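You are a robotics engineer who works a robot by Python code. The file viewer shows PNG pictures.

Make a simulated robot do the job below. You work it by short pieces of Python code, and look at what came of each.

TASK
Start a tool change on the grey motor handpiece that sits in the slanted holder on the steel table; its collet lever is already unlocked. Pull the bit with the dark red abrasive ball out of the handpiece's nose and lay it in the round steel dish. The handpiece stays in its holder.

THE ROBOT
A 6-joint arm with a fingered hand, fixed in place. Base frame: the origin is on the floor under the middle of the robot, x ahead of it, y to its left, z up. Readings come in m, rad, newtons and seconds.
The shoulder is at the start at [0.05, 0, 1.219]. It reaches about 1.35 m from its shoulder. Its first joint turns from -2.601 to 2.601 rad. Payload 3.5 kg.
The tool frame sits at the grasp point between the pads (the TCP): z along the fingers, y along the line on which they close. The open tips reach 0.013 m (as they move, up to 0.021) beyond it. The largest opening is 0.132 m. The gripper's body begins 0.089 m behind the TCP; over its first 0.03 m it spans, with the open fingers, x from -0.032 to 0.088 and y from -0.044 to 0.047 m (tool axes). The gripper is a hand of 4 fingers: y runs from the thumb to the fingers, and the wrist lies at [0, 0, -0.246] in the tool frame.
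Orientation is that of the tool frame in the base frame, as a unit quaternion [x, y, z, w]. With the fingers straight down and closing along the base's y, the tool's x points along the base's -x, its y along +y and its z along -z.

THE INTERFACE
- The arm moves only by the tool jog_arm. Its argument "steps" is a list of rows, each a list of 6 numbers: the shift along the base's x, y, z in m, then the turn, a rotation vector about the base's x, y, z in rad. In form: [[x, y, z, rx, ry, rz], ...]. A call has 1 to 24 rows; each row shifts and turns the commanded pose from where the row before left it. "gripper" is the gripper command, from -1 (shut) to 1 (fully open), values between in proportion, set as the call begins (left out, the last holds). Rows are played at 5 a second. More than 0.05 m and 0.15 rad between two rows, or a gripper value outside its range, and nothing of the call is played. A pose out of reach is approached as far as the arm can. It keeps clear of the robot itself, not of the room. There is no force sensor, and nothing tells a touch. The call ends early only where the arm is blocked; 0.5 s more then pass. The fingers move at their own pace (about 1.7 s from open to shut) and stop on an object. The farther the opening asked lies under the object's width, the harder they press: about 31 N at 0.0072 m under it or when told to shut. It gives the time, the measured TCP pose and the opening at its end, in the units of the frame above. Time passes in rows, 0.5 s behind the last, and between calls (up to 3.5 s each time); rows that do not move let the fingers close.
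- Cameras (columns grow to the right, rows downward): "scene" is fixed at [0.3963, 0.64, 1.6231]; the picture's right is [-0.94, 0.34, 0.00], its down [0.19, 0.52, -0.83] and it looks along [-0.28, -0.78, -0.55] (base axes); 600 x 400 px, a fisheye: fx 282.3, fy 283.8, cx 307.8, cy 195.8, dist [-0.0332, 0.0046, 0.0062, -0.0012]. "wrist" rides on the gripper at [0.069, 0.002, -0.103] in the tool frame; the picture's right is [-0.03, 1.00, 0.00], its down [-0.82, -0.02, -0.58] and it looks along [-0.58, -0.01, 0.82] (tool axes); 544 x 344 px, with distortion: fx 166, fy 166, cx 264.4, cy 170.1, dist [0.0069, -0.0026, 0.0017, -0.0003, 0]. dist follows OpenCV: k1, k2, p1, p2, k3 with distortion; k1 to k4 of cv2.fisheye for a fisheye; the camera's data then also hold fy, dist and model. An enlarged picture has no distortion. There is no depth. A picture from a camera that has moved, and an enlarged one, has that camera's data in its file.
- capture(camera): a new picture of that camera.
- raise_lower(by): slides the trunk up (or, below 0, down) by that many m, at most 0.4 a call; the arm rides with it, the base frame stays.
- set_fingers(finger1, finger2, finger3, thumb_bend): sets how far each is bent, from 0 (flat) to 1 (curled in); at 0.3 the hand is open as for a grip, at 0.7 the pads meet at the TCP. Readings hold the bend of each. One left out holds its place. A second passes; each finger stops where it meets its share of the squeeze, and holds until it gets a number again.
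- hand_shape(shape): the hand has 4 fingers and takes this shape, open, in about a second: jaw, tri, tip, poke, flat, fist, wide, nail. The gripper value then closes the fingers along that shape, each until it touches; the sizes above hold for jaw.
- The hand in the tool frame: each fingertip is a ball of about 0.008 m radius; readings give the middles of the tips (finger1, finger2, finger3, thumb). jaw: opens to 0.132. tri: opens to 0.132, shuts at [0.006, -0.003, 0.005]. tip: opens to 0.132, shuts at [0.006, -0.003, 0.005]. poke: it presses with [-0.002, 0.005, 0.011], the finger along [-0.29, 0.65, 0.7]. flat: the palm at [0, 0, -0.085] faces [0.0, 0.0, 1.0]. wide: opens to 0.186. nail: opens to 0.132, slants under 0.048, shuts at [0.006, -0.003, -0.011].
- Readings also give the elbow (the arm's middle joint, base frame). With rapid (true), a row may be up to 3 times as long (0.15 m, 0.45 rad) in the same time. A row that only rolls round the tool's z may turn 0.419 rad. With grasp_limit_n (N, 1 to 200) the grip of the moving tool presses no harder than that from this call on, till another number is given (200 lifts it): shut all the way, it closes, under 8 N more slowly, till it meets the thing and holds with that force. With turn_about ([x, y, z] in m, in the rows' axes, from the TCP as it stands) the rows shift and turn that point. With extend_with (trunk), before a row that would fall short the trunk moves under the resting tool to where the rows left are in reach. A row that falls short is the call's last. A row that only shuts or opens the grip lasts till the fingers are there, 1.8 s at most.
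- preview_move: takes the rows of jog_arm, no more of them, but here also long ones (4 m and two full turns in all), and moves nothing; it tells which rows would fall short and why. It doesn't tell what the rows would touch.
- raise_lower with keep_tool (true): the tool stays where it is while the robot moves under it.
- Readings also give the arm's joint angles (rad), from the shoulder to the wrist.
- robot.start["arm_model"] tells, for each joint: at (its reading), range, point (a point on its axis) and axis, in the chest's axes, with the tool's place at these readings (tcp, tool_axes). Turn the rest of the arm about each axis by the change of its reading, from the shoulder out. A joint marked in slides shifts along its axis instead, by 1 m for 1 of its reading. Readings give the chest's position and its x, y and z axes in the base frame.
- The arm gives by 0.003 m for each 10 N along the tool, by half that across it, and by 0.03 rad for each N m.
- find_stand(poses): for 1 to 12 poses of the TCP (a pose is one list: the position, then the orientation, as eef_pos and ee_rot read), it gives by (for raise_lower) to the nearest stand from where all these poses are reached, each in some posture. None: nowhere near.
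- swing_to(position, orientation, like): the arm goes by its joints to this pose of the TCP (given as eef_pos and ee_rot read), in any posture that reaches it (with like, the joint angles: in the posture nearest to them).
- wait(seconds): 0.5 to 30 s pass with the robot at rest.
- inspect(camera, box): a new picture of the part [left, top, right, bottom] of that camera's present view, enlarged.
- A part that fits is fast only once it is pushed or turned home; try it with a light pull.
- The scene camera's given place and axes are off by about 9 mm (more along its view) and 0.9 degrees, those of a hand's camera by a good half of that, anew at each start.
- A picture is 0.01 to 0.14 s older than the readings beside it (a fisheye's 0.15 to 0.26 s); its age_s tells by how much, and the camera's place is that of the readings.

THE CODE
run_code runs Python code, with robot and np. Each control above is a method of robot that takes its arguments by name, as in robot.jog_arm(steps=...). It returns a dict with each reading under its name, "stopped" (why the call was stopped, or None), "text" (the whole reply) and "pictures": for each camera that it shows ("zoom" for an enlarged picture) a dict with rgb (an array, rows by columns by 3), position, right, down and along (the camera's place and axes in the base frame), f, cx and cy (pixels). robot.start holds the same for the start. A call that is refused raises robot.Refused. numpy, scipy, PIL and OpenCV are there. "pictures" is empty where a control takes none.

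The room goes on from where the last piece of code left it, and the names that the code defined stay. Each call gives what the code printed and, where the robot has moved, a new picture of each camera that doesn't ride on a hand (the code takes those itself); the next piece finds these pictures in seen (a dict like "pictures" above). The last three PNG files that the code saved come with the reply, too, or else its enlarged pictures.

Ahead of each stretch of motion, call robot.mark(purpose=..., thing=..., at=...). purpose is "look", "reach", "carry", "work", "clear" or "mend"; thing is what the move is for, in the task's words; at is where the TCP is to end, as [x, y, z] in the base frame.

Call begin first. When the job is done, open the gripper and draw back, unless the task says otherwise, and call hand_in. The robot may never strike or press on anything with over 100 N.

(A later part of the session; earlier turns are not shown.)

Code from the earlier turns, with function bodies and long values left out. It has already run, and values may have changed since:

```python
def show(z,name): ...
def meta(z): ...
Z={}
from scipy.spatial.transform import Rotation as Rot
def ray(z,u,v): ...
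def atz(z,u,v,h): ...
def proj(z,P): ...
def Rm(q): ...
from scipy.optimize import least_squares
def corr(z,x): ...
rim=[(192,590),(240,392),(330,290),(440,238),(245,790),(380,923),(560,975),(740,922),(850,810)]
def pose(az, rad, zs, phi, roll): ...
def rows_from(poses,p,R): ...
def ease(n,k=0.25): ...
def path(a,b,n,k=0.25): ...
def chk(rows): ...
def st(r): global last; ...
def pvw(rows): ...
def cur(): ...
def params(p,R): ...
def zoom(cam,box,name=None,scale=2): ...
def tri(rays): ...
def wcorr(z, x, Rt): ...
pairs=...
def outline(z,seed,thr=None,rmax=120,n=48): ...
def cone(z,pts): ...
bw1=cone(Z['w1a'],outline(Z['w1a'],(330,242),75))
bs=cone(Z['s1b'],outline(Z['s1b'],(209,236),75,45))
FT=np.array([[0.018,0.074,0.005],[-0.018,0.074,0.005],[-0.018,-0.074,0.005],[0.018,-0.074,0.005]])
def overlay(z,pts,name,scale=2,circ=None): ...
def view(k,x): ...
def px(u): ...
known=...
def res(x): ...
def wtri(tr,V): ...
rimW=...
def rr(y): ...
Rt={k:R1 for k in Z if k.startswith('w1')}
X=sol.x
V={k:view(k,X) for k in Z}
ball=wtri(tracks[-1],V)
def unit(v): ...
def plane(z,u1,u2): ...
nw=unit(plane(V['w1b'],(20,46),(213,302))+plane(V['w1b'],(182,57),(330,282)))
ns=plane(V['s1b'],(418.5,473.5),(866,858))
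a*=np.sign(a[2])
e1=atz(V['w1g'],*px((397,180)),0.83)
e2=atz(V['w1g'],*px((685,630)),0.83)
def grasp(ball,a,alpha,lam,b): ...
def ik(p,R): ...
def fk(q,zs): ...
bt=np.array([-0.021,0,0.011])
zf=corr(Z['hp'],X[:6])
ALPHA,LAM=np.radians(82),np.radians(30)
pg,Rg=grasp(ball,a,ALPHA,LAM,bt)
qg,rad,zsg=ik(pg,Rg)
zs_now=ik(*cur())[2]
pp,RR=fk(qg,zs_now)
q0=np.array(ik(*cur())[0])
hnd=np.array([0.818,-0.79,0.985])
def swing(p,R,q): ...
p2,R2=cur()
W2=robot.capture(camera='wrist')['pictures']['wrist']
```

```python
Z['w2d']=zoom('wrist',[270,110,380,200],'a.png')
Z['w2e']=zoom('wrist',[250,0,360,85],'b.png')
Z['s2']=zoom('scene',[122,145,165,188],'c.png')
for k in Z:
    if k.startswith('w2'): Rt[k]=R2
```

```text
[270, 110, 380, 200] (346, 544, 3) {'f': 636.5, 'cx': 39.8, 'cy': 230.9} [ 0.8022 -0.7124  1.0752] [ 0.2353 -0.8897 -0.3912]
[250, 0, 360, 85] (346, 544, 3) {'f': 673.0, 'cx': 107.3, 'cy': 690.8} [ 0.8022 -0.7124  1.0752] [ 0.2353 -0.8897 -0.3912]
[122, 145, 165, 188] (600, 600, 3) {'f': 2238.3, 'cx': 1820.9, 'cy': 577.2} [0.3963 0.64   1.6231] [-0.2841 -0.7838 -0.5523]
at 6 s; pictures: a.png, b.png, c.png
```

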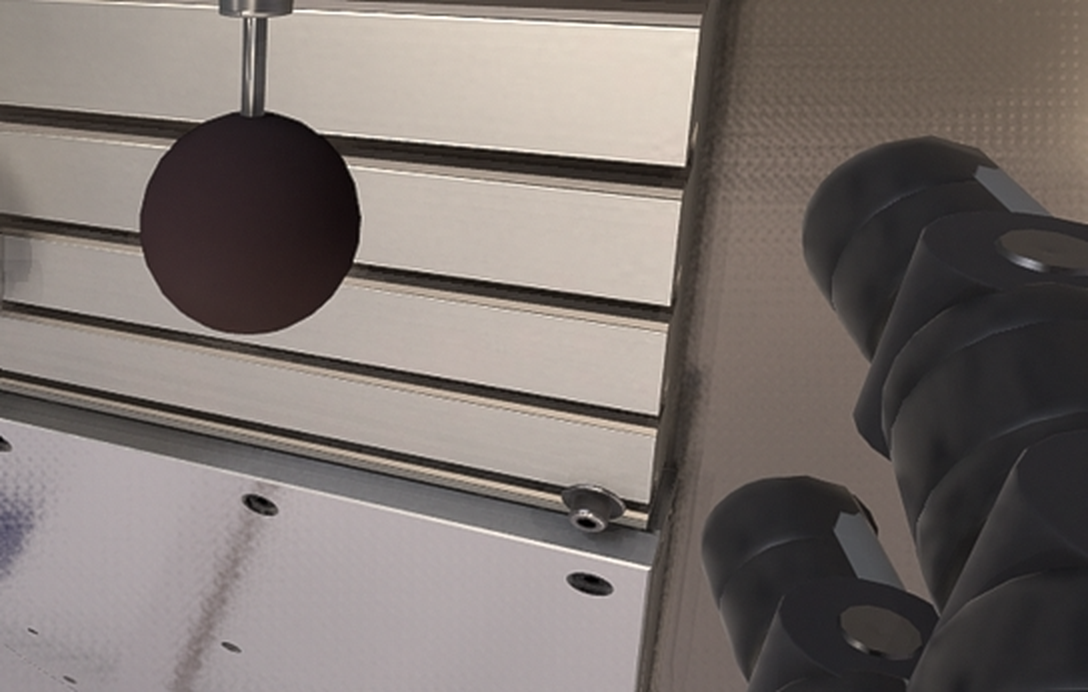

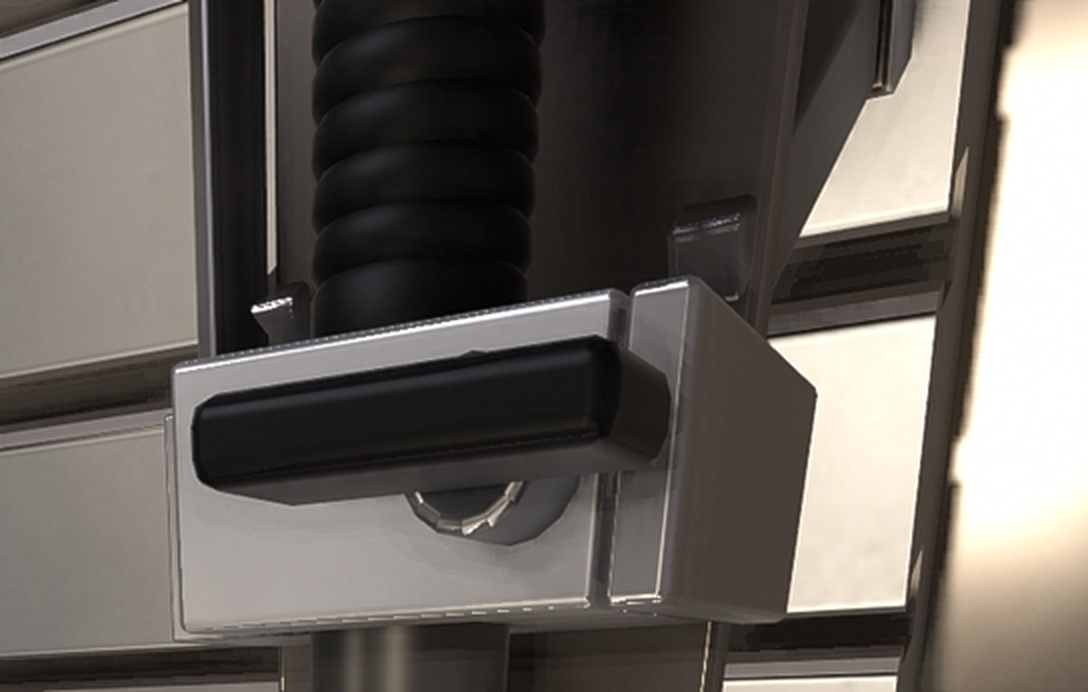

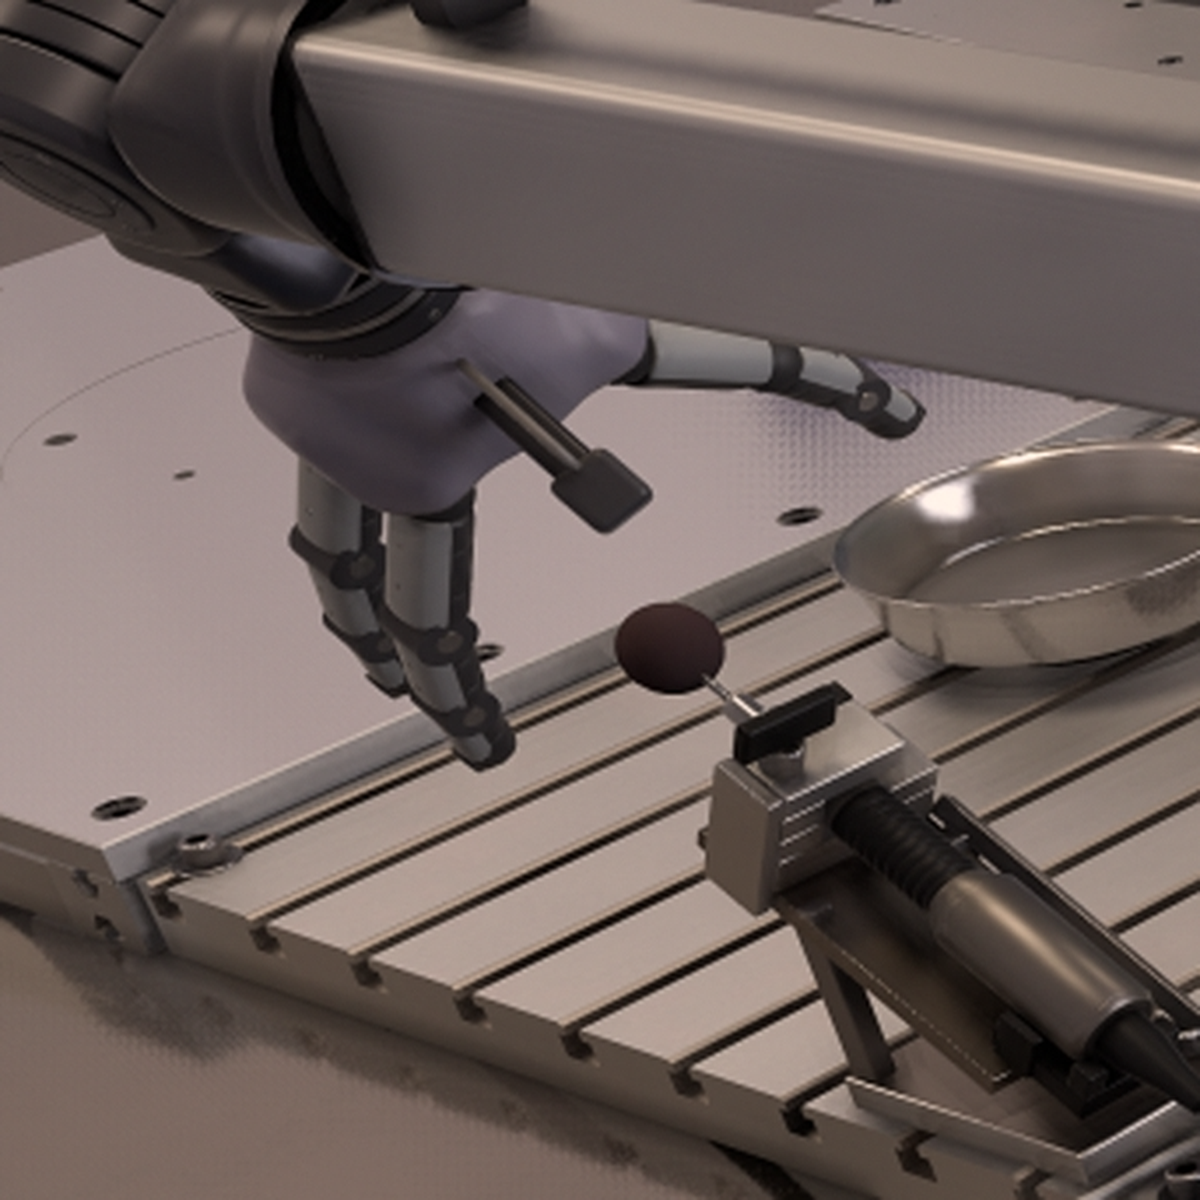

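```python
bw2=cone(Z['w2a'],outline(Z['w2a'],(268,265),85,90));print(bw2)
tracks=[[(a_,px(ua),1.0),(b_,px(ub),1.0)] for a_,ua,b_,ub in pairs]
tracks[7]=[('s2',px((198,838)),1),('w1e',px((698,140)),1),('w2d',px((588,522)),1)]
for i,u in((8,(816,392)),(9,(690,280)),(10,(660,597)),(12,(174,370))):
    tracks[i]=[(k,uv,2) for k,uv,_ in tracks[i]]+[('w2e',px(u),3)]
def T(*l,sg=1): tracks.append([(k,px(u),sg) for k,u in l])
T(('w2d',(589,583)),('s2',(119,808)),('w1e',(732,193)),sg=0.7)
T(('w2d',(648,568)),('s2',(104,849)),('w1e',(773,171)))
T(('w2b',(822,660)),('s2',(799,516)))
T(('w2d',(659,414)),('w1g',(681,625)));T(('w2d',(671,305)),('w1g',(648,574)));T(('w2d',(684,165)),('w1g',(608,511)))
T(('w2e',(949,208)),('w1g',(367,135)));T(('w2e',(934,316)),('w1g',(397,180)));T(('w2e',(905,607)),('w1g',(477,308)))
T(('w2c',(340,278)),('s1b',(1097,578)));T(('w2c',(297,117)),('s1b',(1160,635)),sg=1.5);T(('w2c',(412,342)),('s1b',(1007,592)),sg=1.5)
tracks.append([('s1b',tuple(bs[0]),0.5),('w1a',tuple(bw1[0]),0.5),('w2a',tuple(bw2[0]),0.5)])
T2=[p2+R2@t for t in FT]
known=[k for k in known if k[0]!='s2']+[('s2',T2[0],px((482,742)),3),('s2',T2[3],px((897,410)),3)]
def view(k,x):
    if k not in Rt: return corr(Z[k],x[:6])
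    z=wcorr(Z[k],x[6:12],Rt[k]);i=int(k[1])-1
    return corr(z,x[13+6*i:19+6*i])
def res(x):
    e=[];used={k for tr in tracks for k,_,_ in tr}|{k[0] for k in known}|{'base'};V={k:view(k,x) for k in used}
    for tr in tracks:
        P=wtri(tr,V)
        for k,uv,sg in tr: e+=list((proj(V[k],P)-uv)/sg)
    rs=[np.linalg.norm(P-V[k]['position'])*np.sin(b[1]) for k,b in BALLS]
    e+=[(r_-np.mean(rs))/0.00006 for r_ in rs]
    for k,P,uv,sg in known:
        z=wcorr(Z[k],x[6:12],Rt[k]) if k in Rt else V[k]
        e+=list((proj(z,P)-uv)/sg)
    for u,v in rim:
        P=atz(V['base'],u/2,v/2,0.025);e.append((np.hypot(P[0],P[1])-x[12])/0.006)
    n=(len(x)-13)//6
    return np.r_[e,x[:3]/0.012,x[3:6]/0.008,x[6:9]/0.007,x[9:12]/0.004,x[13:]/np.tile([.002]*3+[.0006]*3,n)]
BALLS=[('w1a',bw1),('w2a',bw2)]
sol=least_squares(res,np.r_[X[:13],np.zeros(12)],loss='soft_l1',x_scale=0.01);X=sol.x;print(X,np.round(sol.fun,1))
V={k:view(k,X) for k in Z}
for tr in tracks[7:]: print(wtri(tr,V))
ball=wtri(tracks[-1],V);print('R',[np.linalg.norm(ball-V[k]['position'])*np.sin(b[1]) for k,b in BALLS+[('s1b',bs)]])
rim2=[('w2b',px(u)) for u in[(252,235),(275,190),(350,171),(450,191),(560,244),(680,325),(770,412),(812,490),(821,540),(790,585),(720,595),(600,570),(480,508),(380,435),(290,338)]]
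rimS=[('s2',px(u)) for u in[(833,555),(870,510),(950,470),(1060,447),(1160,443),(860,590),(960,607),(1080,592),(1190,555)]]+[('hp',(456,108))]
def rr(y): return [np.hypot(*(atz(V[k],*uv,y[2])[:2]-y[:2]))-y[3] for k,uv in rimS+rimW+rim2]
sd=least_squares(rr,[0.8,-1.1,0.86,0.06],loss='soft_l1',f_scale=0.001);print('rim',sd.x,np.hypot(sd.x[0]-.05,sd.x[1]),np.round(sd.fun*1000,1))
flo=[('w2b',px(u)) for u in[(380,245),(440,328),(520,395),(610,445),(690,478)]]+[('w1c',px(u)) for u in[(170,215),(330,275),(520,340),(700,382),(880,410)]]+[('s2',px(u)) for u in[(950,557),(1030,531),(1120,520)]]
def rf(y): return [np.hypot(*(atz(V[k],*uv,y[0])[:2]-sd.x[:2]))-y[1] for k,uv in flo]
sf=least_squares(rf,[0.83,0.06]);print('floor',sf.x,np.round(sf.fun*1000,1))
nw=unit(plane(V['w1b'],(20,46),(213,302))+plane(V['w1b'],(182,57),(330,282)))
nw2=unit(plane(V['w2c'],(664,25),(692,455))*0+unit(np.cross(ray(V['w2e'],*px((428,45)))[1],ray(V['w2a'],*bw2[0])[1])))
ns=plane(V['s1b'],(418.5,473.5),(866,858))
for n1,n2 in((nw,ns),(nw,nw2),(ns,nw2)):
    a_=unit(np.cross(n1,n2));a_*=np.sign(a_[2]);print(a_,np.degrees(np.arcsin(a_[2])),np.degrees(np.arctan2(a_[1],a_[0])),np.degrees(np.arccos(abs(n1@n2))))
print('pin top',tri([ray(V['w2c'],*px((167,318))),ray(V['hp'],556,170)]),tri([ray(V['w2c'],*px((200,214))),ray(V['hp'],554,216)]))
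```

```text
(array([267.4405, 265.4509]), np.float64(0.08373874999546332), np.int64(35), np.float64(0.193336610521418))
[-0.002   0.0018  0.0006 -0.0022  0.0181 -0.0081 -0.0009  0.0047  0.0002
 -0.0013 -0.0015  0.0022  0.2396  0.     -0.0003 -0.0002 -0.0001 -0.0001
  0.0001  0.0009  0.0001  0.0004  0.0002  0.0002 -0.0005] [ 0.3  0.1  0.   0.1  0.1 -0.   0.  -0.1  0.3  0.1  0.   0.1  0.4  0.2
  0.   0.4  0.1 -0.   0.  -0.1  0.2  0.   0.  -0.   0.2  0.   0.  -0.
  0.4  0.5 -0.1  0.5  0.  -0.  -0.9  0.1  0.1 -0.1 -0.4 -0.2 -0.2  0.7
 -0.3  0.3 -0.1 -0.  -0.2 -0.  -0.3 -0.3 -0.   0.  -0.3  0.5 -0.7 -0.
  0.7 -0.9  0.1 -0.2  0.4 -0.1 -0.1  0.2  0.7  0.   0.4 -0.2  0.3 -0.5
 -0.8 -0.5 -0.7 -0.5  0.2 -0.2  0.2 -0.2  0.1  0.1 -0.1 -0.2 -0.  -0.2
  0.3  0.3  0.1  0.1 -0.2 -0.3  0.   0.1 -0.2 -0.2  0.   0.  -0.1 -0.1
 -0.2 -0.3  0.7  0.7 -0.3  0.1 -0.   0.4  0.1 -0.1  0.1 -0.   0.2 -0.1
  0.2 -0.2  0.2 -0.8  0.1 -0.3  0.1 -0.2 -0.1  0.1 -0.1  1.2 -0.4 -0.7
  0.   1.  -0.  -1.5 -0.4  0.1 -0.   0.3 -0.6  0.8  0.4 -0.5  0.8 -0.7
  0.1  0.2  0.3  0.9  0.9 -0.3 -1.1  0.4 -0.2  0.3  1.   1.6  0.1 -0.5
 -0.8 -0.9 -0.  -0.2  0.2  0.1 -0.3  2.3 -1.  -0.1  0.7  0.  -0.3 -0.4
  0.6  0.  -0.1 -0.1 -0.2 -0.1  0.2  0.5  0.1  0.2  0.3  0.3 -0.9]
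[ 1.0638 -1.0463  0.841 ]
[ 0.8327 -0.7931  0.9036]
[ 0.8116 -0.7727  0.9491]
[ 0.8243 -0.7851  0.9603]
[ 0.8261 -0.795   0.8406]
[ 0.7788 -0.8063  0.9482]
[ 1.0919 -1.0715  0.8455]
[ 1.0907 -1.0427  0.8445]
[ 0.9021 -1.2512  0.8487]
[ 1.0335 -0.9907  0.8321]
[ 0.9953 -0.9525  0.8321]
[ 0.9577 -0.9157  0.831 ]
[ 0.8429 -0.8005  0.8314]
[ 0.8518 -0.8102  0.83  ]
[ 0.8813 -0.8391  0.8313]
[ 0.6856 -0.9659  0.8468]
[ 0.6638 -0.9233  0.8419]
[ 0.7167 -0.9736  0.8434]
[ 0.8428 -0.8481  0.9728]
R [np.float64(0.01438891404345965), np.float64(0.014401048177609956), np.float64(0.014406970630826072)]
rim [ 0.7949 -1.1594  0.8709  0.0752] 1.3780797236142643 [-0.  -0.3  1.  -3.  -4.8 -0.4  0.6 -0.2 -1.1  0.2  0.1  0.8 -1.  -1.
 -0.6  0.4 -1.4 -2.3 -3.1 -0.2  0.4  0.5  1.   1.2 -0.3 -0.2  0.7 -0.5
  0.2  0.6  0.1  2.4  1.3  1.2  0.9]
floor [0.8418 0.0643] [-0.9 -0.5 -0.8 -1.7  1.2  0.1 -2.6  0.3  0.3  1.5  3.9  1.8 -2.6]
[ 0.5916 -0.599   0.5396] 32.65770234921452 -45.35250835774813 12.971162311089333
[ 0.5929 -0.5943  0.5434] 32.91416173504916 -45.06930377046918 19.855861740187162
[ 0.592  -0.5871  0.5522] 33.516489371872325 -44.76105790034412 6.885379060451173
pin top (array([ 0.638 , -0.9985,  0.8836]), [0.00015096414233050346, 0.00015096414233054943]) (array([ 0.6425, -0.9614,  0.865 ]), [0.00020879067547482013, 0.0002087906754749829])
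at 6 s; pictures: none, as the robot has not moved
```

```python
a=unit([np.cos(np.radians(33))*np.cos(np.radians(-45.05)),np.cos(np.radians(33))*np.sin(np.radians(-45.05)),np.sin(np.radians(33))])
st(robot.set_fingers(finger2=0.5,finger3=0.5))
p3,R3=cur();L3=dict(last)
z=zoom('wrist',[185,110,345,210]);Z['w2f']=z;Rt['w2f']=R3
zc=wcorr(z,X[6:12],R3);T3=[p3+R3@np.array(t) for t in last['fingertips']]
overlay(zc,T3+[ball],'a.png',circ=[(t,0.008) for t in T3]+[(ball,0.0144)])
print(R3.T@(ball-p3))
```

```text
None
time_s: 7.6
eef_pos: [0.8301, -0.8216, 1.0227]
ee_rot: [0.446, 0.835, -0.306, 0.098]
grip_width: 0.1326
shape: fingers
bend: [0.3, 0.46, 0.46, 0.31]
fingertips: [[0.0175, 0.0744, 0.0044], [-0.0181, 0.0468, 0.0061], [-0.0179, -0.0487, 0.0072], [0.0174, -0.0733, 0.0054]]
joint angles: [0.696, 0.0, 0.267, 0.304, -0.586, -1.267, -1.192]
elbow: [0.7789, -0.6094, 1.2216]
trunk travel left (down, up): [-0.884, 0.086]
chest position: [0.0004, 0.001, 1.2199]
chest axes: [[1.0, 0.0, 0.0], [0.0, 1.0, 0.0], [0.0, 0.0, 1.0]]
[185, 110, 345, 210] (346, 544, 3) {'f': 564.8, 'cx': 269.6, 'cy': 207.3} [ 0.8023 -0.7121  1.0752] [ 0.2363 -0.8898 -0.3905]
[-0.0037  0.0204  0.0541]
at 8 s; pictures: scene, a.png
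```

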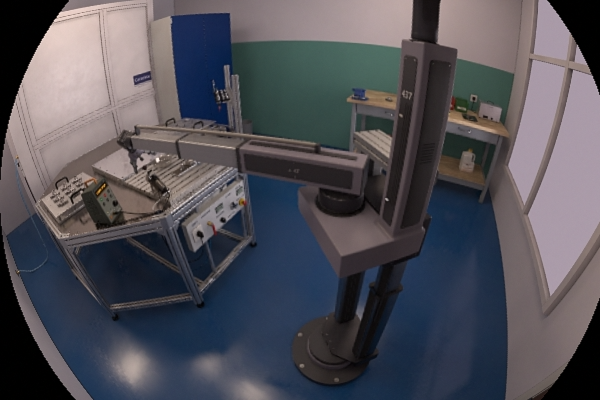

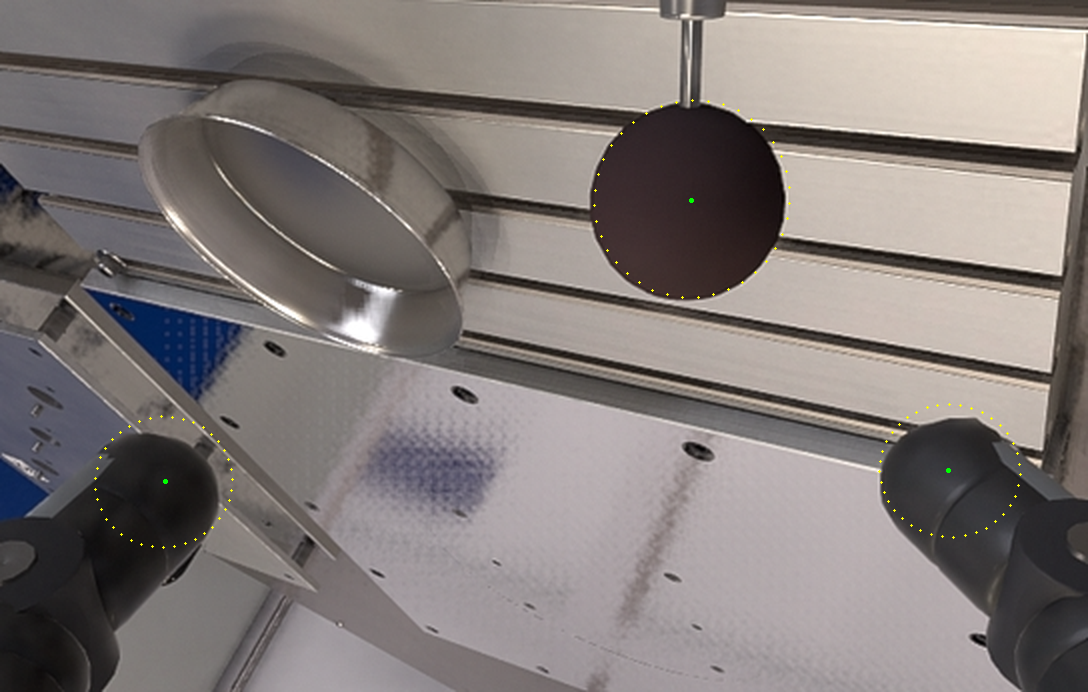

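```python
bt=np.array([-0.0222,0,0.0072])
pg,Rg=grasp(ball,a,ALPHA,LAM,bt);qg,rad,zsg=ik(pg,Rg)
pc,Rc=(p2+p3)/2,Rot.from_matrix([R2,R3]).mean().as_matrix()
zs_now=ik(pc,Rc)[2];pp,RR=fk(qg,zs_now)
d=np.r_[pp-pc,Rot.from_matrix(RR@Rc.T).as_rotvec()];print(d,zsg-zs_now,pg)
rows=[[float(v) for v in d/2]]*2;print(pvw(rows))
st(robot.jog_arm(steps=rows))
p,R=cur();print(p-pp,Rot.from_matrix(R@RR.T).as_rotvec())
dzz=float(pg[2]-p[2]);print(dzz)
st(robot.raise_lower(by=dzz))
p4,R4=cur();L4=dict(last);print('ball in tool',R4.T@(ball-p4),'axis in tool',R4.T@a,Rg.T@a)
z=zoom('wrist',[195,110,335,210]);Z['w3a']=z;Rt['w3a']=R4
zc=wcorr(z,X[6:12],R4);T4=[p4+R4@np.array(t) for t in last['fingertips']]
overlay(zc,T4+[ball,ball-0.0265*a],'a.png',circ=[(t,0.008) for t in T4]+[(ball,0.0144)])
Z['s3']=zoom('scene',[122,145,165,188],'b.png')
```

```text
[ 0.0006 -0.0068 -0.0002  0.001  -0.0039  0.0054] -0.05364778222119049 [ 0.8305 -0.8286  0.9688]
every row is in reach
None
time_s: 8.4
eef_pos: [0.8309, -0.8292, 1.0232]
ee_rot: [0.443, 0.837, -0.303, 0.104]
grip_width: 0.1326
shape: fingers
bend: [0.3, 0.5, 0.5, 0.32]
fingertips: [[0.0175, 0.0744, 0.0044], [-0.0188, 0.0414, 0.0053], [-0.0177, -0.0414, 0.0048], [0.0174, -0.0733, 0.0054]]
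joint angles: [0.703, 0.0, 0.269, 0.305, -0.581, -1.251, -1.201]
elbow: [0.7794, -0.6167, 1.2179]
joints allow a turn about the tool's z of: [4.189, -1.745]
trunk travel left (down, up): [-0.884, 0.086]
chest position: [-0.0004, -0.0006, 1.2184]
chest axes: [[1.0, 0.0, 0.0], [0.0, 1.0, 0.0001], [0.0, -0.0001, 1.0]]
[ 0.0004 -0.0006  0.0008] [-0.0016 -0.0059  0.0064]
-0.05444610953633566
None
time_s: 9.6
eef_pos: [0.8315, -0.8308, 0.9681]
ee_rot: [0.444, 0.837, -0.304, 0.104]
grip_width: 0.1326
shape: fingers
bend: [0.3, 0.5, 0.5, 0.32]
fingertips: [[0.0175, 0.0744, 0.0044], [-0.0188, 0.0414, 0.0053], [-0.0177, -0.0414, 0.0048], [0.0174, -0.0733, 0.0054]]
joint angles: [0.703, 0.0, 0.269, 0.305, -0.581, -1.251, -1.201]
elbow: [0.7776, -0.6131, 1.1636]
trunk travel left (down, up): [-0.83, 0.14]
chest position: [-0.0003, 0.001, 1.1645]
chest axes: [[1.0, 0.0, 0.0], [0.0, 1.0, 0.0], [0.0, 0.0, 1.0]]
ball in tool [-0.0204 -0.0001  0.0056] axis in tool [-0.9912  0.0006 -0.1325] [-0.9903  0.     -0.1392]
[195, 110, 335, 210] (346, 544, 3) {'f': 573.8, 'cx': 269.7, 'cy': 207.8} [ 0.8018 -0.7205  1.0186] [ 0.2476 -0.8892 -0.3846]
[122, 145, 165, 188] (600, 600, 3) {'f': 2238.3, 'cx': 1820.9, 'cy': 577.2} [0.3963 0.64   1.6231] [-0.2841 -0.7838 -0.5523]
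at 10 s; pictures: scene, a.png, b.png
```

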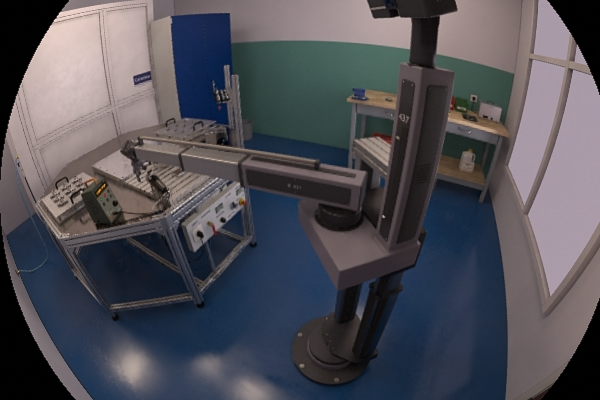

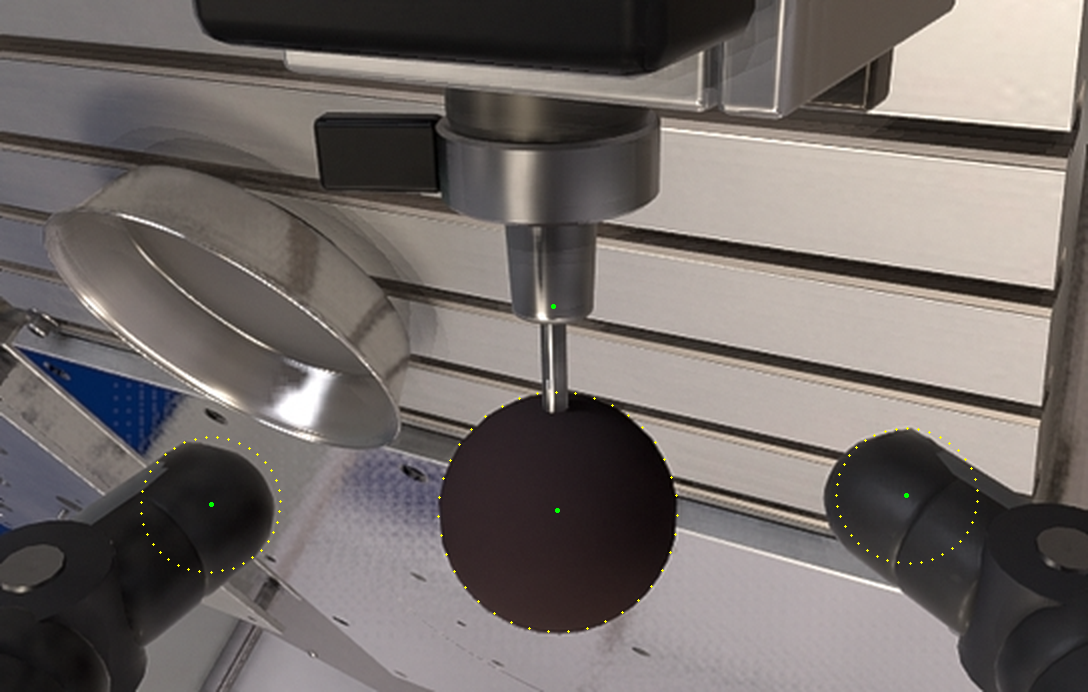

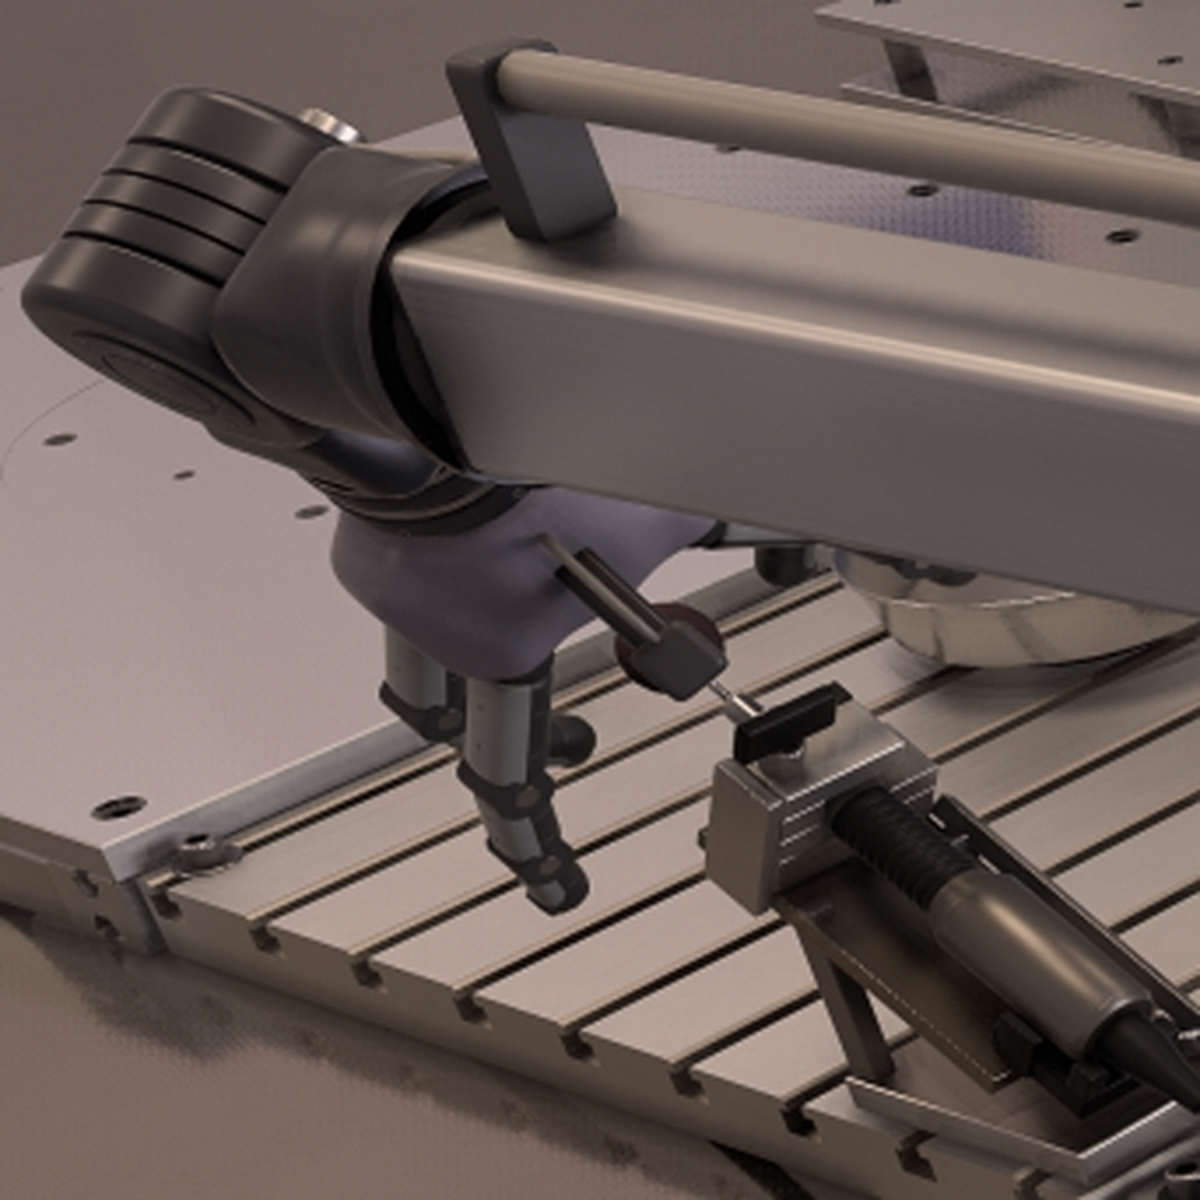

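```python
st(robot.set_fingers(finger2=0.68,finger3=0.68))
p5,R5=cur();L5=dict(last)
z=zoom('wrist',[195,110,335,210]);Z['w3b']=z;Rt['w3b']=R5
zc=wcorr(z,X[6:12],R5);T5=[p5+R5@np.array(t) for t in last['fingertips']]
overlay(zc,T5+[ball,ball-0.0265*a],'a.png',circ=[(t,0.008) for t in T5]+[(ball,0.0144)])
```

```text
None
time_s: 10.7
eef_pos: [0.8319, -0.8303, 0.9681]
ee_rot: [0.443, 0.837, -0.303, 0.104]
grip_width: 0.133
shape: fingers
bend: [0.3, 0.62, 0.62, 0.33]
fingertips: [[0.0175, 0.0744, 0.0044], [-0.0184, 0.0206, 0.0079], [-0.0181, -0.0201, 0.0083], [0.0174, -0.0733, 0.0054]]
joint angles: [0.702, 0.0, 0.269, 0.305, -0.581, -1.251, -1.201]
elbow: [0.7776, -0.6131, 1.1636]
trunk travel left (down, up): [-0.83, 0.14]
chest position: [-0.0003, 0.0012, 1.1646]
chest axes: [[1.0, 0.0, 0.0], [0.0, 1.0, -0.0001], [0.0, 0.0001, 1.0]]
[195, 110, 335, 210] (346, 544, 3) {'f': 573.8, 'cx': 269.7, 'cy': 207.8} [ 0.8021 -0.72    1.0187] [ 0.2484 -0.8888 -0.385 ]
at 11 s; pictures: scene, a.png
```

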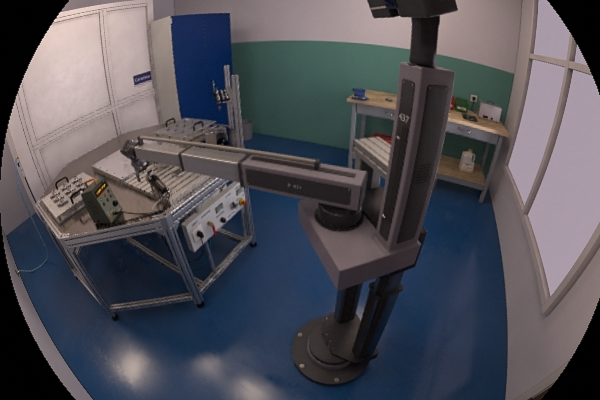

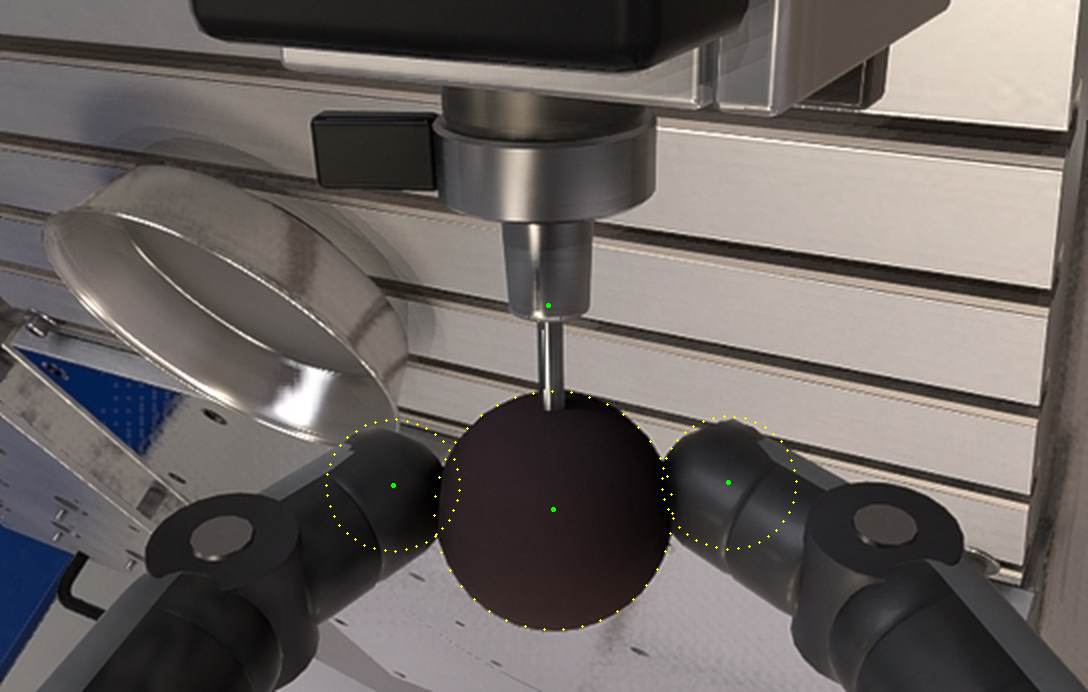

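```python
from scipy.optimize import brentq
for dz in (0.002,0.0025,0.003,0.0035,0.004,0.005,-0.002,-0.0025,-0.003,-0.0035,-0.004,-0.005): print(dz,pvw([[0,0,dz,0,0,0]])[:20])
pc,Rc=(p4+p5)/2,Rot.from_matrix([R4,R5]).mean().as_matrix()
def screw(pc,Rc,c,a,d,bias=0):
    W0=pc-0.2464*Rc[:,2]
    f=lambda th:(c+a*d+Rot.from_rotvec(a*th).apply(W0-c))[2]-W0[2]-bias
    th=brentq(f,-0.7,0.2);Q=Rot.from_rotvec(a*th).as_matrix()
    return c+a*d+Q@(pc-c),Q@Rc,th
for d in(0.01,0.03,0.045,0.05):
    p_,R_,th=screw(pc,Rc,ball,a,d);print(d,th,p_,ik(p_,R_))
for bias in(0,-0.001,-0.002):
    P=[screw(pc,Rc,ball,a,0.045*t,bias*min(1,3*t))[:2] for t in ease(10,0.3)]
    print(bias,pvw(rows_from(P,pc,Rc)))
```

```text
0.002 every row is in reac
0.0025 every row is in reac
0.003 every row is in reac
0.0035 would fall short: ro
0.004 would fall short: ro
0.005 would fall short: ro
-0.002 every row is in reac
-0.0025 every row is in reac
-0.003 every row is in reac
-0.0035 every row is in reac
-0.004 would fall short: ro
-0.005 would fall short: ro
0.01 -0.0495777351653354 [ 0.838  -0.8363  0.9734] ([np.float64(0.6942046563249766), 0, np.float64(0.2692003597570537), np.float64(0.3187003597570537), np.float64(-0.6293354465822891), np.float64(-1.2731613198166394), np.float64(-1.1743486101321996)], np.float64(1.0684007195141074), np.float64(1.163786610292607))
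0.03 -0.1387730741234308 [ 0.8504 -0.848   0.9839] ([np.float64(0.6794546957985755), 0, np.float64(0.2819790661296956), np.float64(0.3314790661296956), np.float64(-0.7164688277343131), np.float64(-1.3184335706704335), np.float64(-1.127720318010617)], np.float64(1.0939581322593912), np.float64(1.163786610292607))
0.045 -0.19939799495877888 [ 0.8597 -0.8567  0.9917] ([np.float64(0.6706119518922353), 0, np.float64(0.29152247310986423), np.float64(0.3410224731098642), np.float64(-0.7734905752831664), np.float64(-1.350960340662493), np.float64(-1.1000111865759163)], np.float64(1.1130449462197285), np.float64(1.1637866102926067))
0.05 -0.218684388618776 [ 0.8628 -0.8597  0.9944] ([np.float64(0.6680028882562336), 0, np.float64(0.294694987109004), np.float64(0.344194987109004), np.float64(-0.7912918192874676), np.float64(-1.3615434664768518), np.float64(-1.0918547814376867)], np.float64(1.119389974218008), np.float64(1.1637866102926067))
0 every row is in reach
-0.001 every row is in reach
-0.002 every row is in reach
at 11 s; pictures: scene
```

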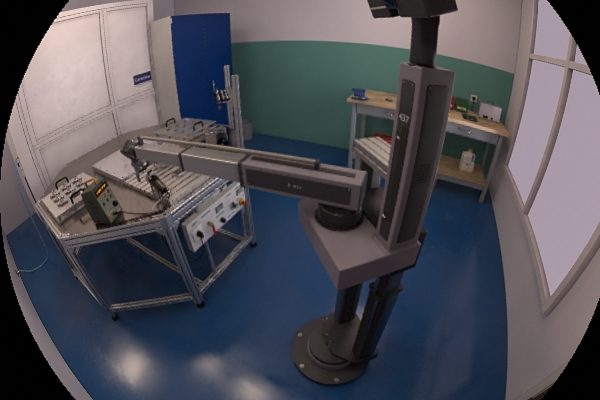

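```python
P=[screw(pc,Rc,ball,a,0.041*t,-0.0005*min(1,3*t))[:2] for t in ease(10,0.3)]
rows=rows_from(P,pc,Rc);print(pvw(rows))
robot.mark(purpose='work',thing='bit with the dark red abrasive ball',at=[float(v) for v in P[-1][0]])
st(robot.jog_arm(steps=rows))
p6,R6=cur();L6=dict(last);print(p6-P[-1][0],Rot.from_matrix(R6@P[-1][1].T).as_rotvec())
z=zoom('wrist',[195,60,335,210]);Z['w4a']=z;Rt['w4a']=R6
zc=wcorr(z,X[6:12],R6);T6=[p6+R6@np.array(t) for t in last['fingertips']]
bh=Rc.T@(ball-pc)
overlay(zc,T6+[p6+R6@bh,ball-0.0265*a],'a.png',circ=[(p6+R6@bh,0.0144)])
Z['s4']=zoom('scene',[122,145,165,188],'b.png')
```

```text
every row is in reach
None
time_s: 13.2
eef_pos: [0.8558, -0.8544, 0.9899]
ee_rot: [0.462, 0.801, -0.376, 0.065]
grip_width: 0.1329
shape: fingers
bend: [0.3, 0.71, 0.71, 0.33]
fingertips: [[0.0175, 0.0744, 0.0044], [-0.0182, 0.007, 0.0046], [-0.018, -0.0064, 0.004], [0.0174, -0.0733, 0.0054]]
joint angles: [0.674, 0.0, 0.311, 0.318, -0.754, -1.344, -1.11]
elbow: [0.839, -0.6255, 1.1622]
joints allow a turn about the tool's z of: [4.014, -1.745]
trunk travel left (down, up): [-0.83, 0.14]
chest position: [-0.0002, -0.0002, 1.1644]
chest axes: [[1.0, 0.0, -0.0001], [0.0, 1.0, 0.0], [0.0001, 0.0, 1.0]]
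[-0.0014 -0.      0.0003] [ 0.0061 -0.0005 -0.0001]
[195, 60, 335, 210] (346, 544, 3) {'f': 382.4, 'cx': 270.5, 'cy': 253.7} [ 0.8434 -0.7366  1.0318] [ 0.1206 -0.9426 -0.3114]
[122, 145, 165, 188] (600, 600, 3) {'f': 2238.3, 'cx': 1820.9, 'cy': 577.2} [0.3963 0.64   1.6231] [-0.2841 -0.7838 -0.5523]
at 13 s; pictures: scene, a.png, b.png
```

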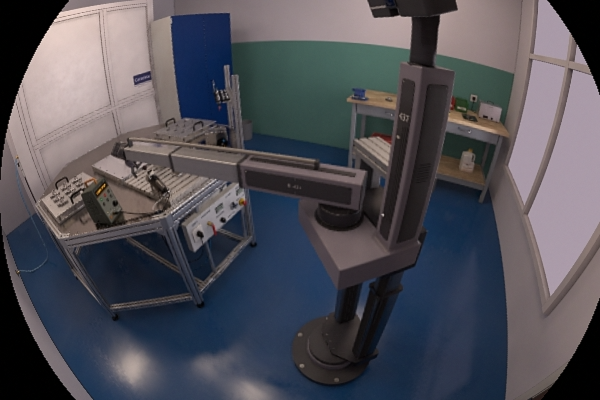

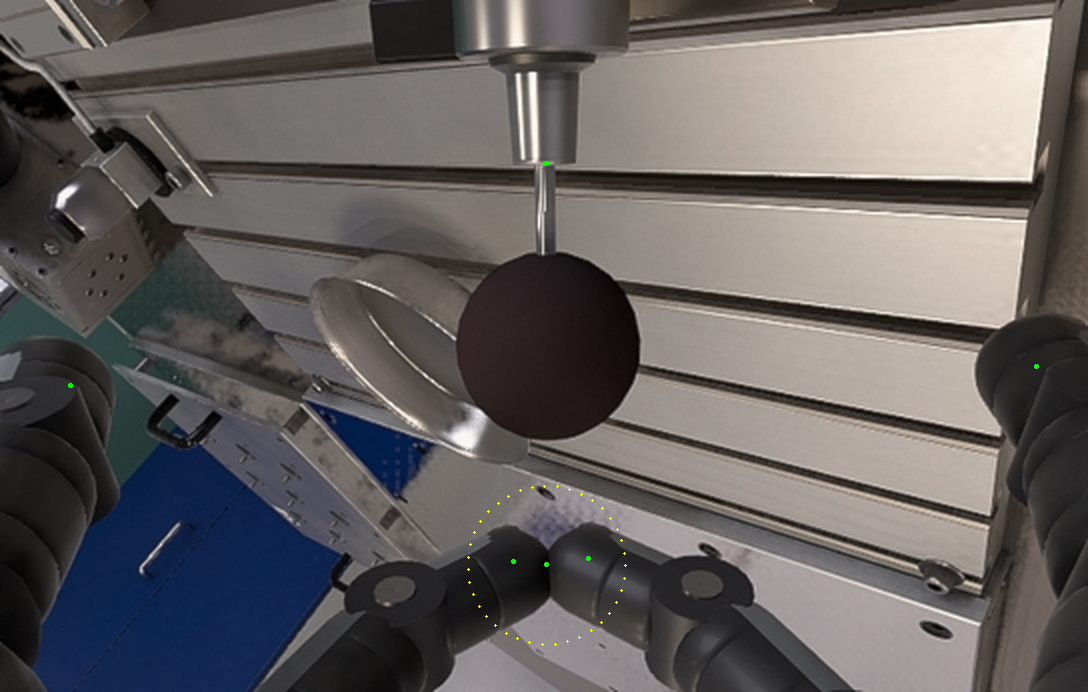

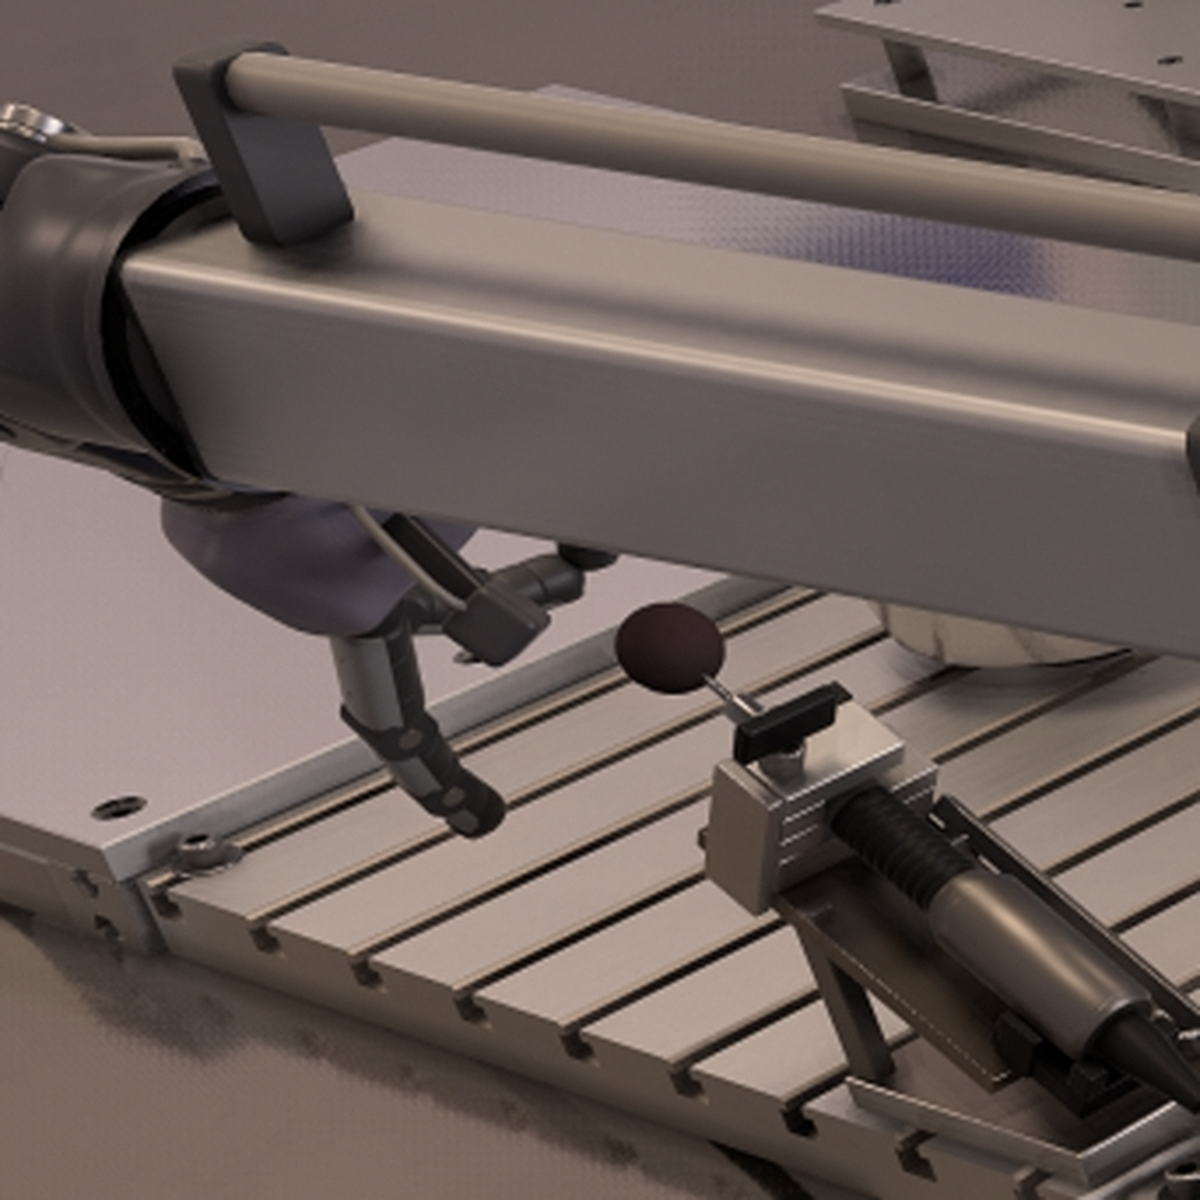

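```python
bw4=cone(Z['w4a'],outline(Z['w4a'],(274,172),80,70));zc=wcorr(Z['w4a'],X[6:12],R6);o,d=ray(zc,*bw4[0]);print('ball now',o+d*0.0144/np.sin(bw4[1]),ball)
bn=np.array([-0.0188,0,0.0042]);neck=ball-0.0200*a
zs_now=np.mean([ik(p6,R6)[2],ik(p4,R4)[2],ik(p5,R5)[2]]);print(zs_now,ik(p6,R6)[2])
def onaxis(d,zs,b=bn):
    lam=brentq(lambda l:ik(*grasp(neck+a*d,a,ALPHA,l,b))[2]-zs,0.1,1.0);return grasp(neck+a*d,a,ALPHA,lam,b)+(lam,)
pn,Rn,lam=onaxis(0,zs_now);print(pn,np.degrees(lam),ik(pn,Rn))
qa=np.array(ik(p6,R6)[0]);qb=np.array(ik(pn,Rn)[0]);za=ik(p6,R6)[2]
P=[fk(qa+(qb-qa)*t,za+(zs_now-za)*t) for t in ease(7,0.3)]
for p_,R_ in P: print(R_.T@(ball-p_))
rows=rows_from(P,p6,R6);print(chk(rows),pvw(rows))
robot.mark(purpose='mend',thing='bit with the dark red abrasive ball',at=[float(v) for v in pn])
st(robot.set_fingers(finger2=0.52,finger3=0.52))
st(robot.jog_arm(steps=rows))
p7,R7=cur();print('neck in tool',R7.T@(neck-p7),'axis',R7.T@a)
z=zoom('wrist',[195,110,335,230]);Z['w5a']=z;Rt['w5a']=R7
zc=wcorr(z,X[6:12],R7);T7=[p7+R7@np.array(t) for t in last['fingertips']]
overlay(zc,T7+[ball,neck,ball-0.0265*a,p7+R7@bn],'a.png',circ=[(t,0.008) for t in T7]+[(ball,0.0144)])
bw5=cone(z,outline(z,tuple(proj(zc,ball)),75,80));o,d=ray(zc,*bw5[0]);b5=o+d*0.0144/np.sin(bw5[1]);print(bw5,'neck seen in tool',R7.T@(b5-0.02*a-p7))
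Z['s5']=zoom('scene',[122,145,165,188],'b.png')
```

```text
ball now [ 0.8427 -0.8478  0.9733] [ 0.8428 -0.8481  0.9728]
1.1640557525033481 1.1645941491796301
[ 0.8197 -0.8212  0.9573] 23.185065850523742 ([np.float64(0.7275537640608639), 0, np.float64(0.25168060583846263), np.float64(0.3011806058384626), np.float64(-0.45582576560582383), np.float64(-1.2073173962058181), np.float64(-1.2801844437677738)], np.float64(1.0333612116769253), np.float64(1.1640557525033677))
[0.0164 0.0008 0.0101]
[0.0074 0.0007 0.0072]
[-0.0049  0.0005  0.004 ]
[-0.0168  0.0004  0.002 ]
[-0.0282  0.0002  0.0011]
[-0.036   0.0001  0.0012]
[-0.0386 -0.      0.0014]
(np.float64(0.012681017727085808), np.float64(0.06168009084876654)) every row is in reach
None
time_s: 14.4
eef_pos: [0.8558, -0.8545, 0.99]
ee_rot: [0.462, 0.801, -0.376, 0.065]
grip_width: 0.1325
shape: fingers
bend: [0.3, 0.52, 0.52, 0.33]
fingertips: [[0.0175, 0.0744, 0.0044], [-0.0182, 0.0372, 0.0051], [-0.0173, -0.0367, 0.0056], [0.0174, -0.0733, 0.0054]]
joint angles: [0.674, 0.0, 0.311, 0.318, -0.754, -1.344, -1.11]
elbow: [0.8409, -0.628, 1.1637]
trunk travel left (down, up): [-0.83, 0.14]
chest position: [-0.0003, -0.0002, 1.1644]
chest axes: [[1.0, 0.0, 0.0], [0.0, 1.0, 0.0], [0.0, 0.0, 1.0]]
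None
time_s: 16.2
eef_pos: [0.8202, -0.8193, 0.958]
ee_rot: [0.431, 0.855, -0.259, 0.124]
grip_width: 0.1326
shape: fingers
bend: [0.3, 0.52, 0.52, 0.32]
fingertips: [[0.0175, 0.0744, 0.0044], [-0.0182, 0.0372, 0.0051], [-0.0181, -0.038, 0.0056], [0.0174, -0.0733, 0.0054]]
joint angles: [0.724, 0.0, 0.272, 0.279, -0.466, -1.208, -1.274]
elbow: [0.7482, -0.6158, 1.1637]
joints allow a turn about the tool's z of: [4.189, -1.745]
trunk travel left (down, up): [-0.83, 0.14]
chest position: [-0.0013, -0.0013, 1.1632]
chest axes: [[1.0, 0.0, 0.0], [0.0, 1.0, 0.0], [0.0, 0.0, 1.0]]
neck in tool [-0.0195 -0.0011  0.0059] axis [-0.9909 -0.0012 -0.1348]
[195, 110, 335, 230] (346, 544, 3) {'f': 478.6, 'cx': 270.1, 'cy': 173.3} [ 0.7809 -0.7158  1.0137] [ 0.3241 -0.8451 -0.425 ]
(array([276.3747, 264.4967]), np.float64(0.09610055582395141), np.int64(37), np.float64(0.17250003661544486)) neck seen in tool [-0.0202 -0.0013  0.0065]
[122, 145, 165, 188] (600, 600, 3) {'f': 2238.3, 'cx': 1820.9, 'cy': 577.2} [0.3963 0.64   1.6231] [-0.2841 -0.7838 -0.5523]
at 16 s; pictures: scene, a.png, b.png
```

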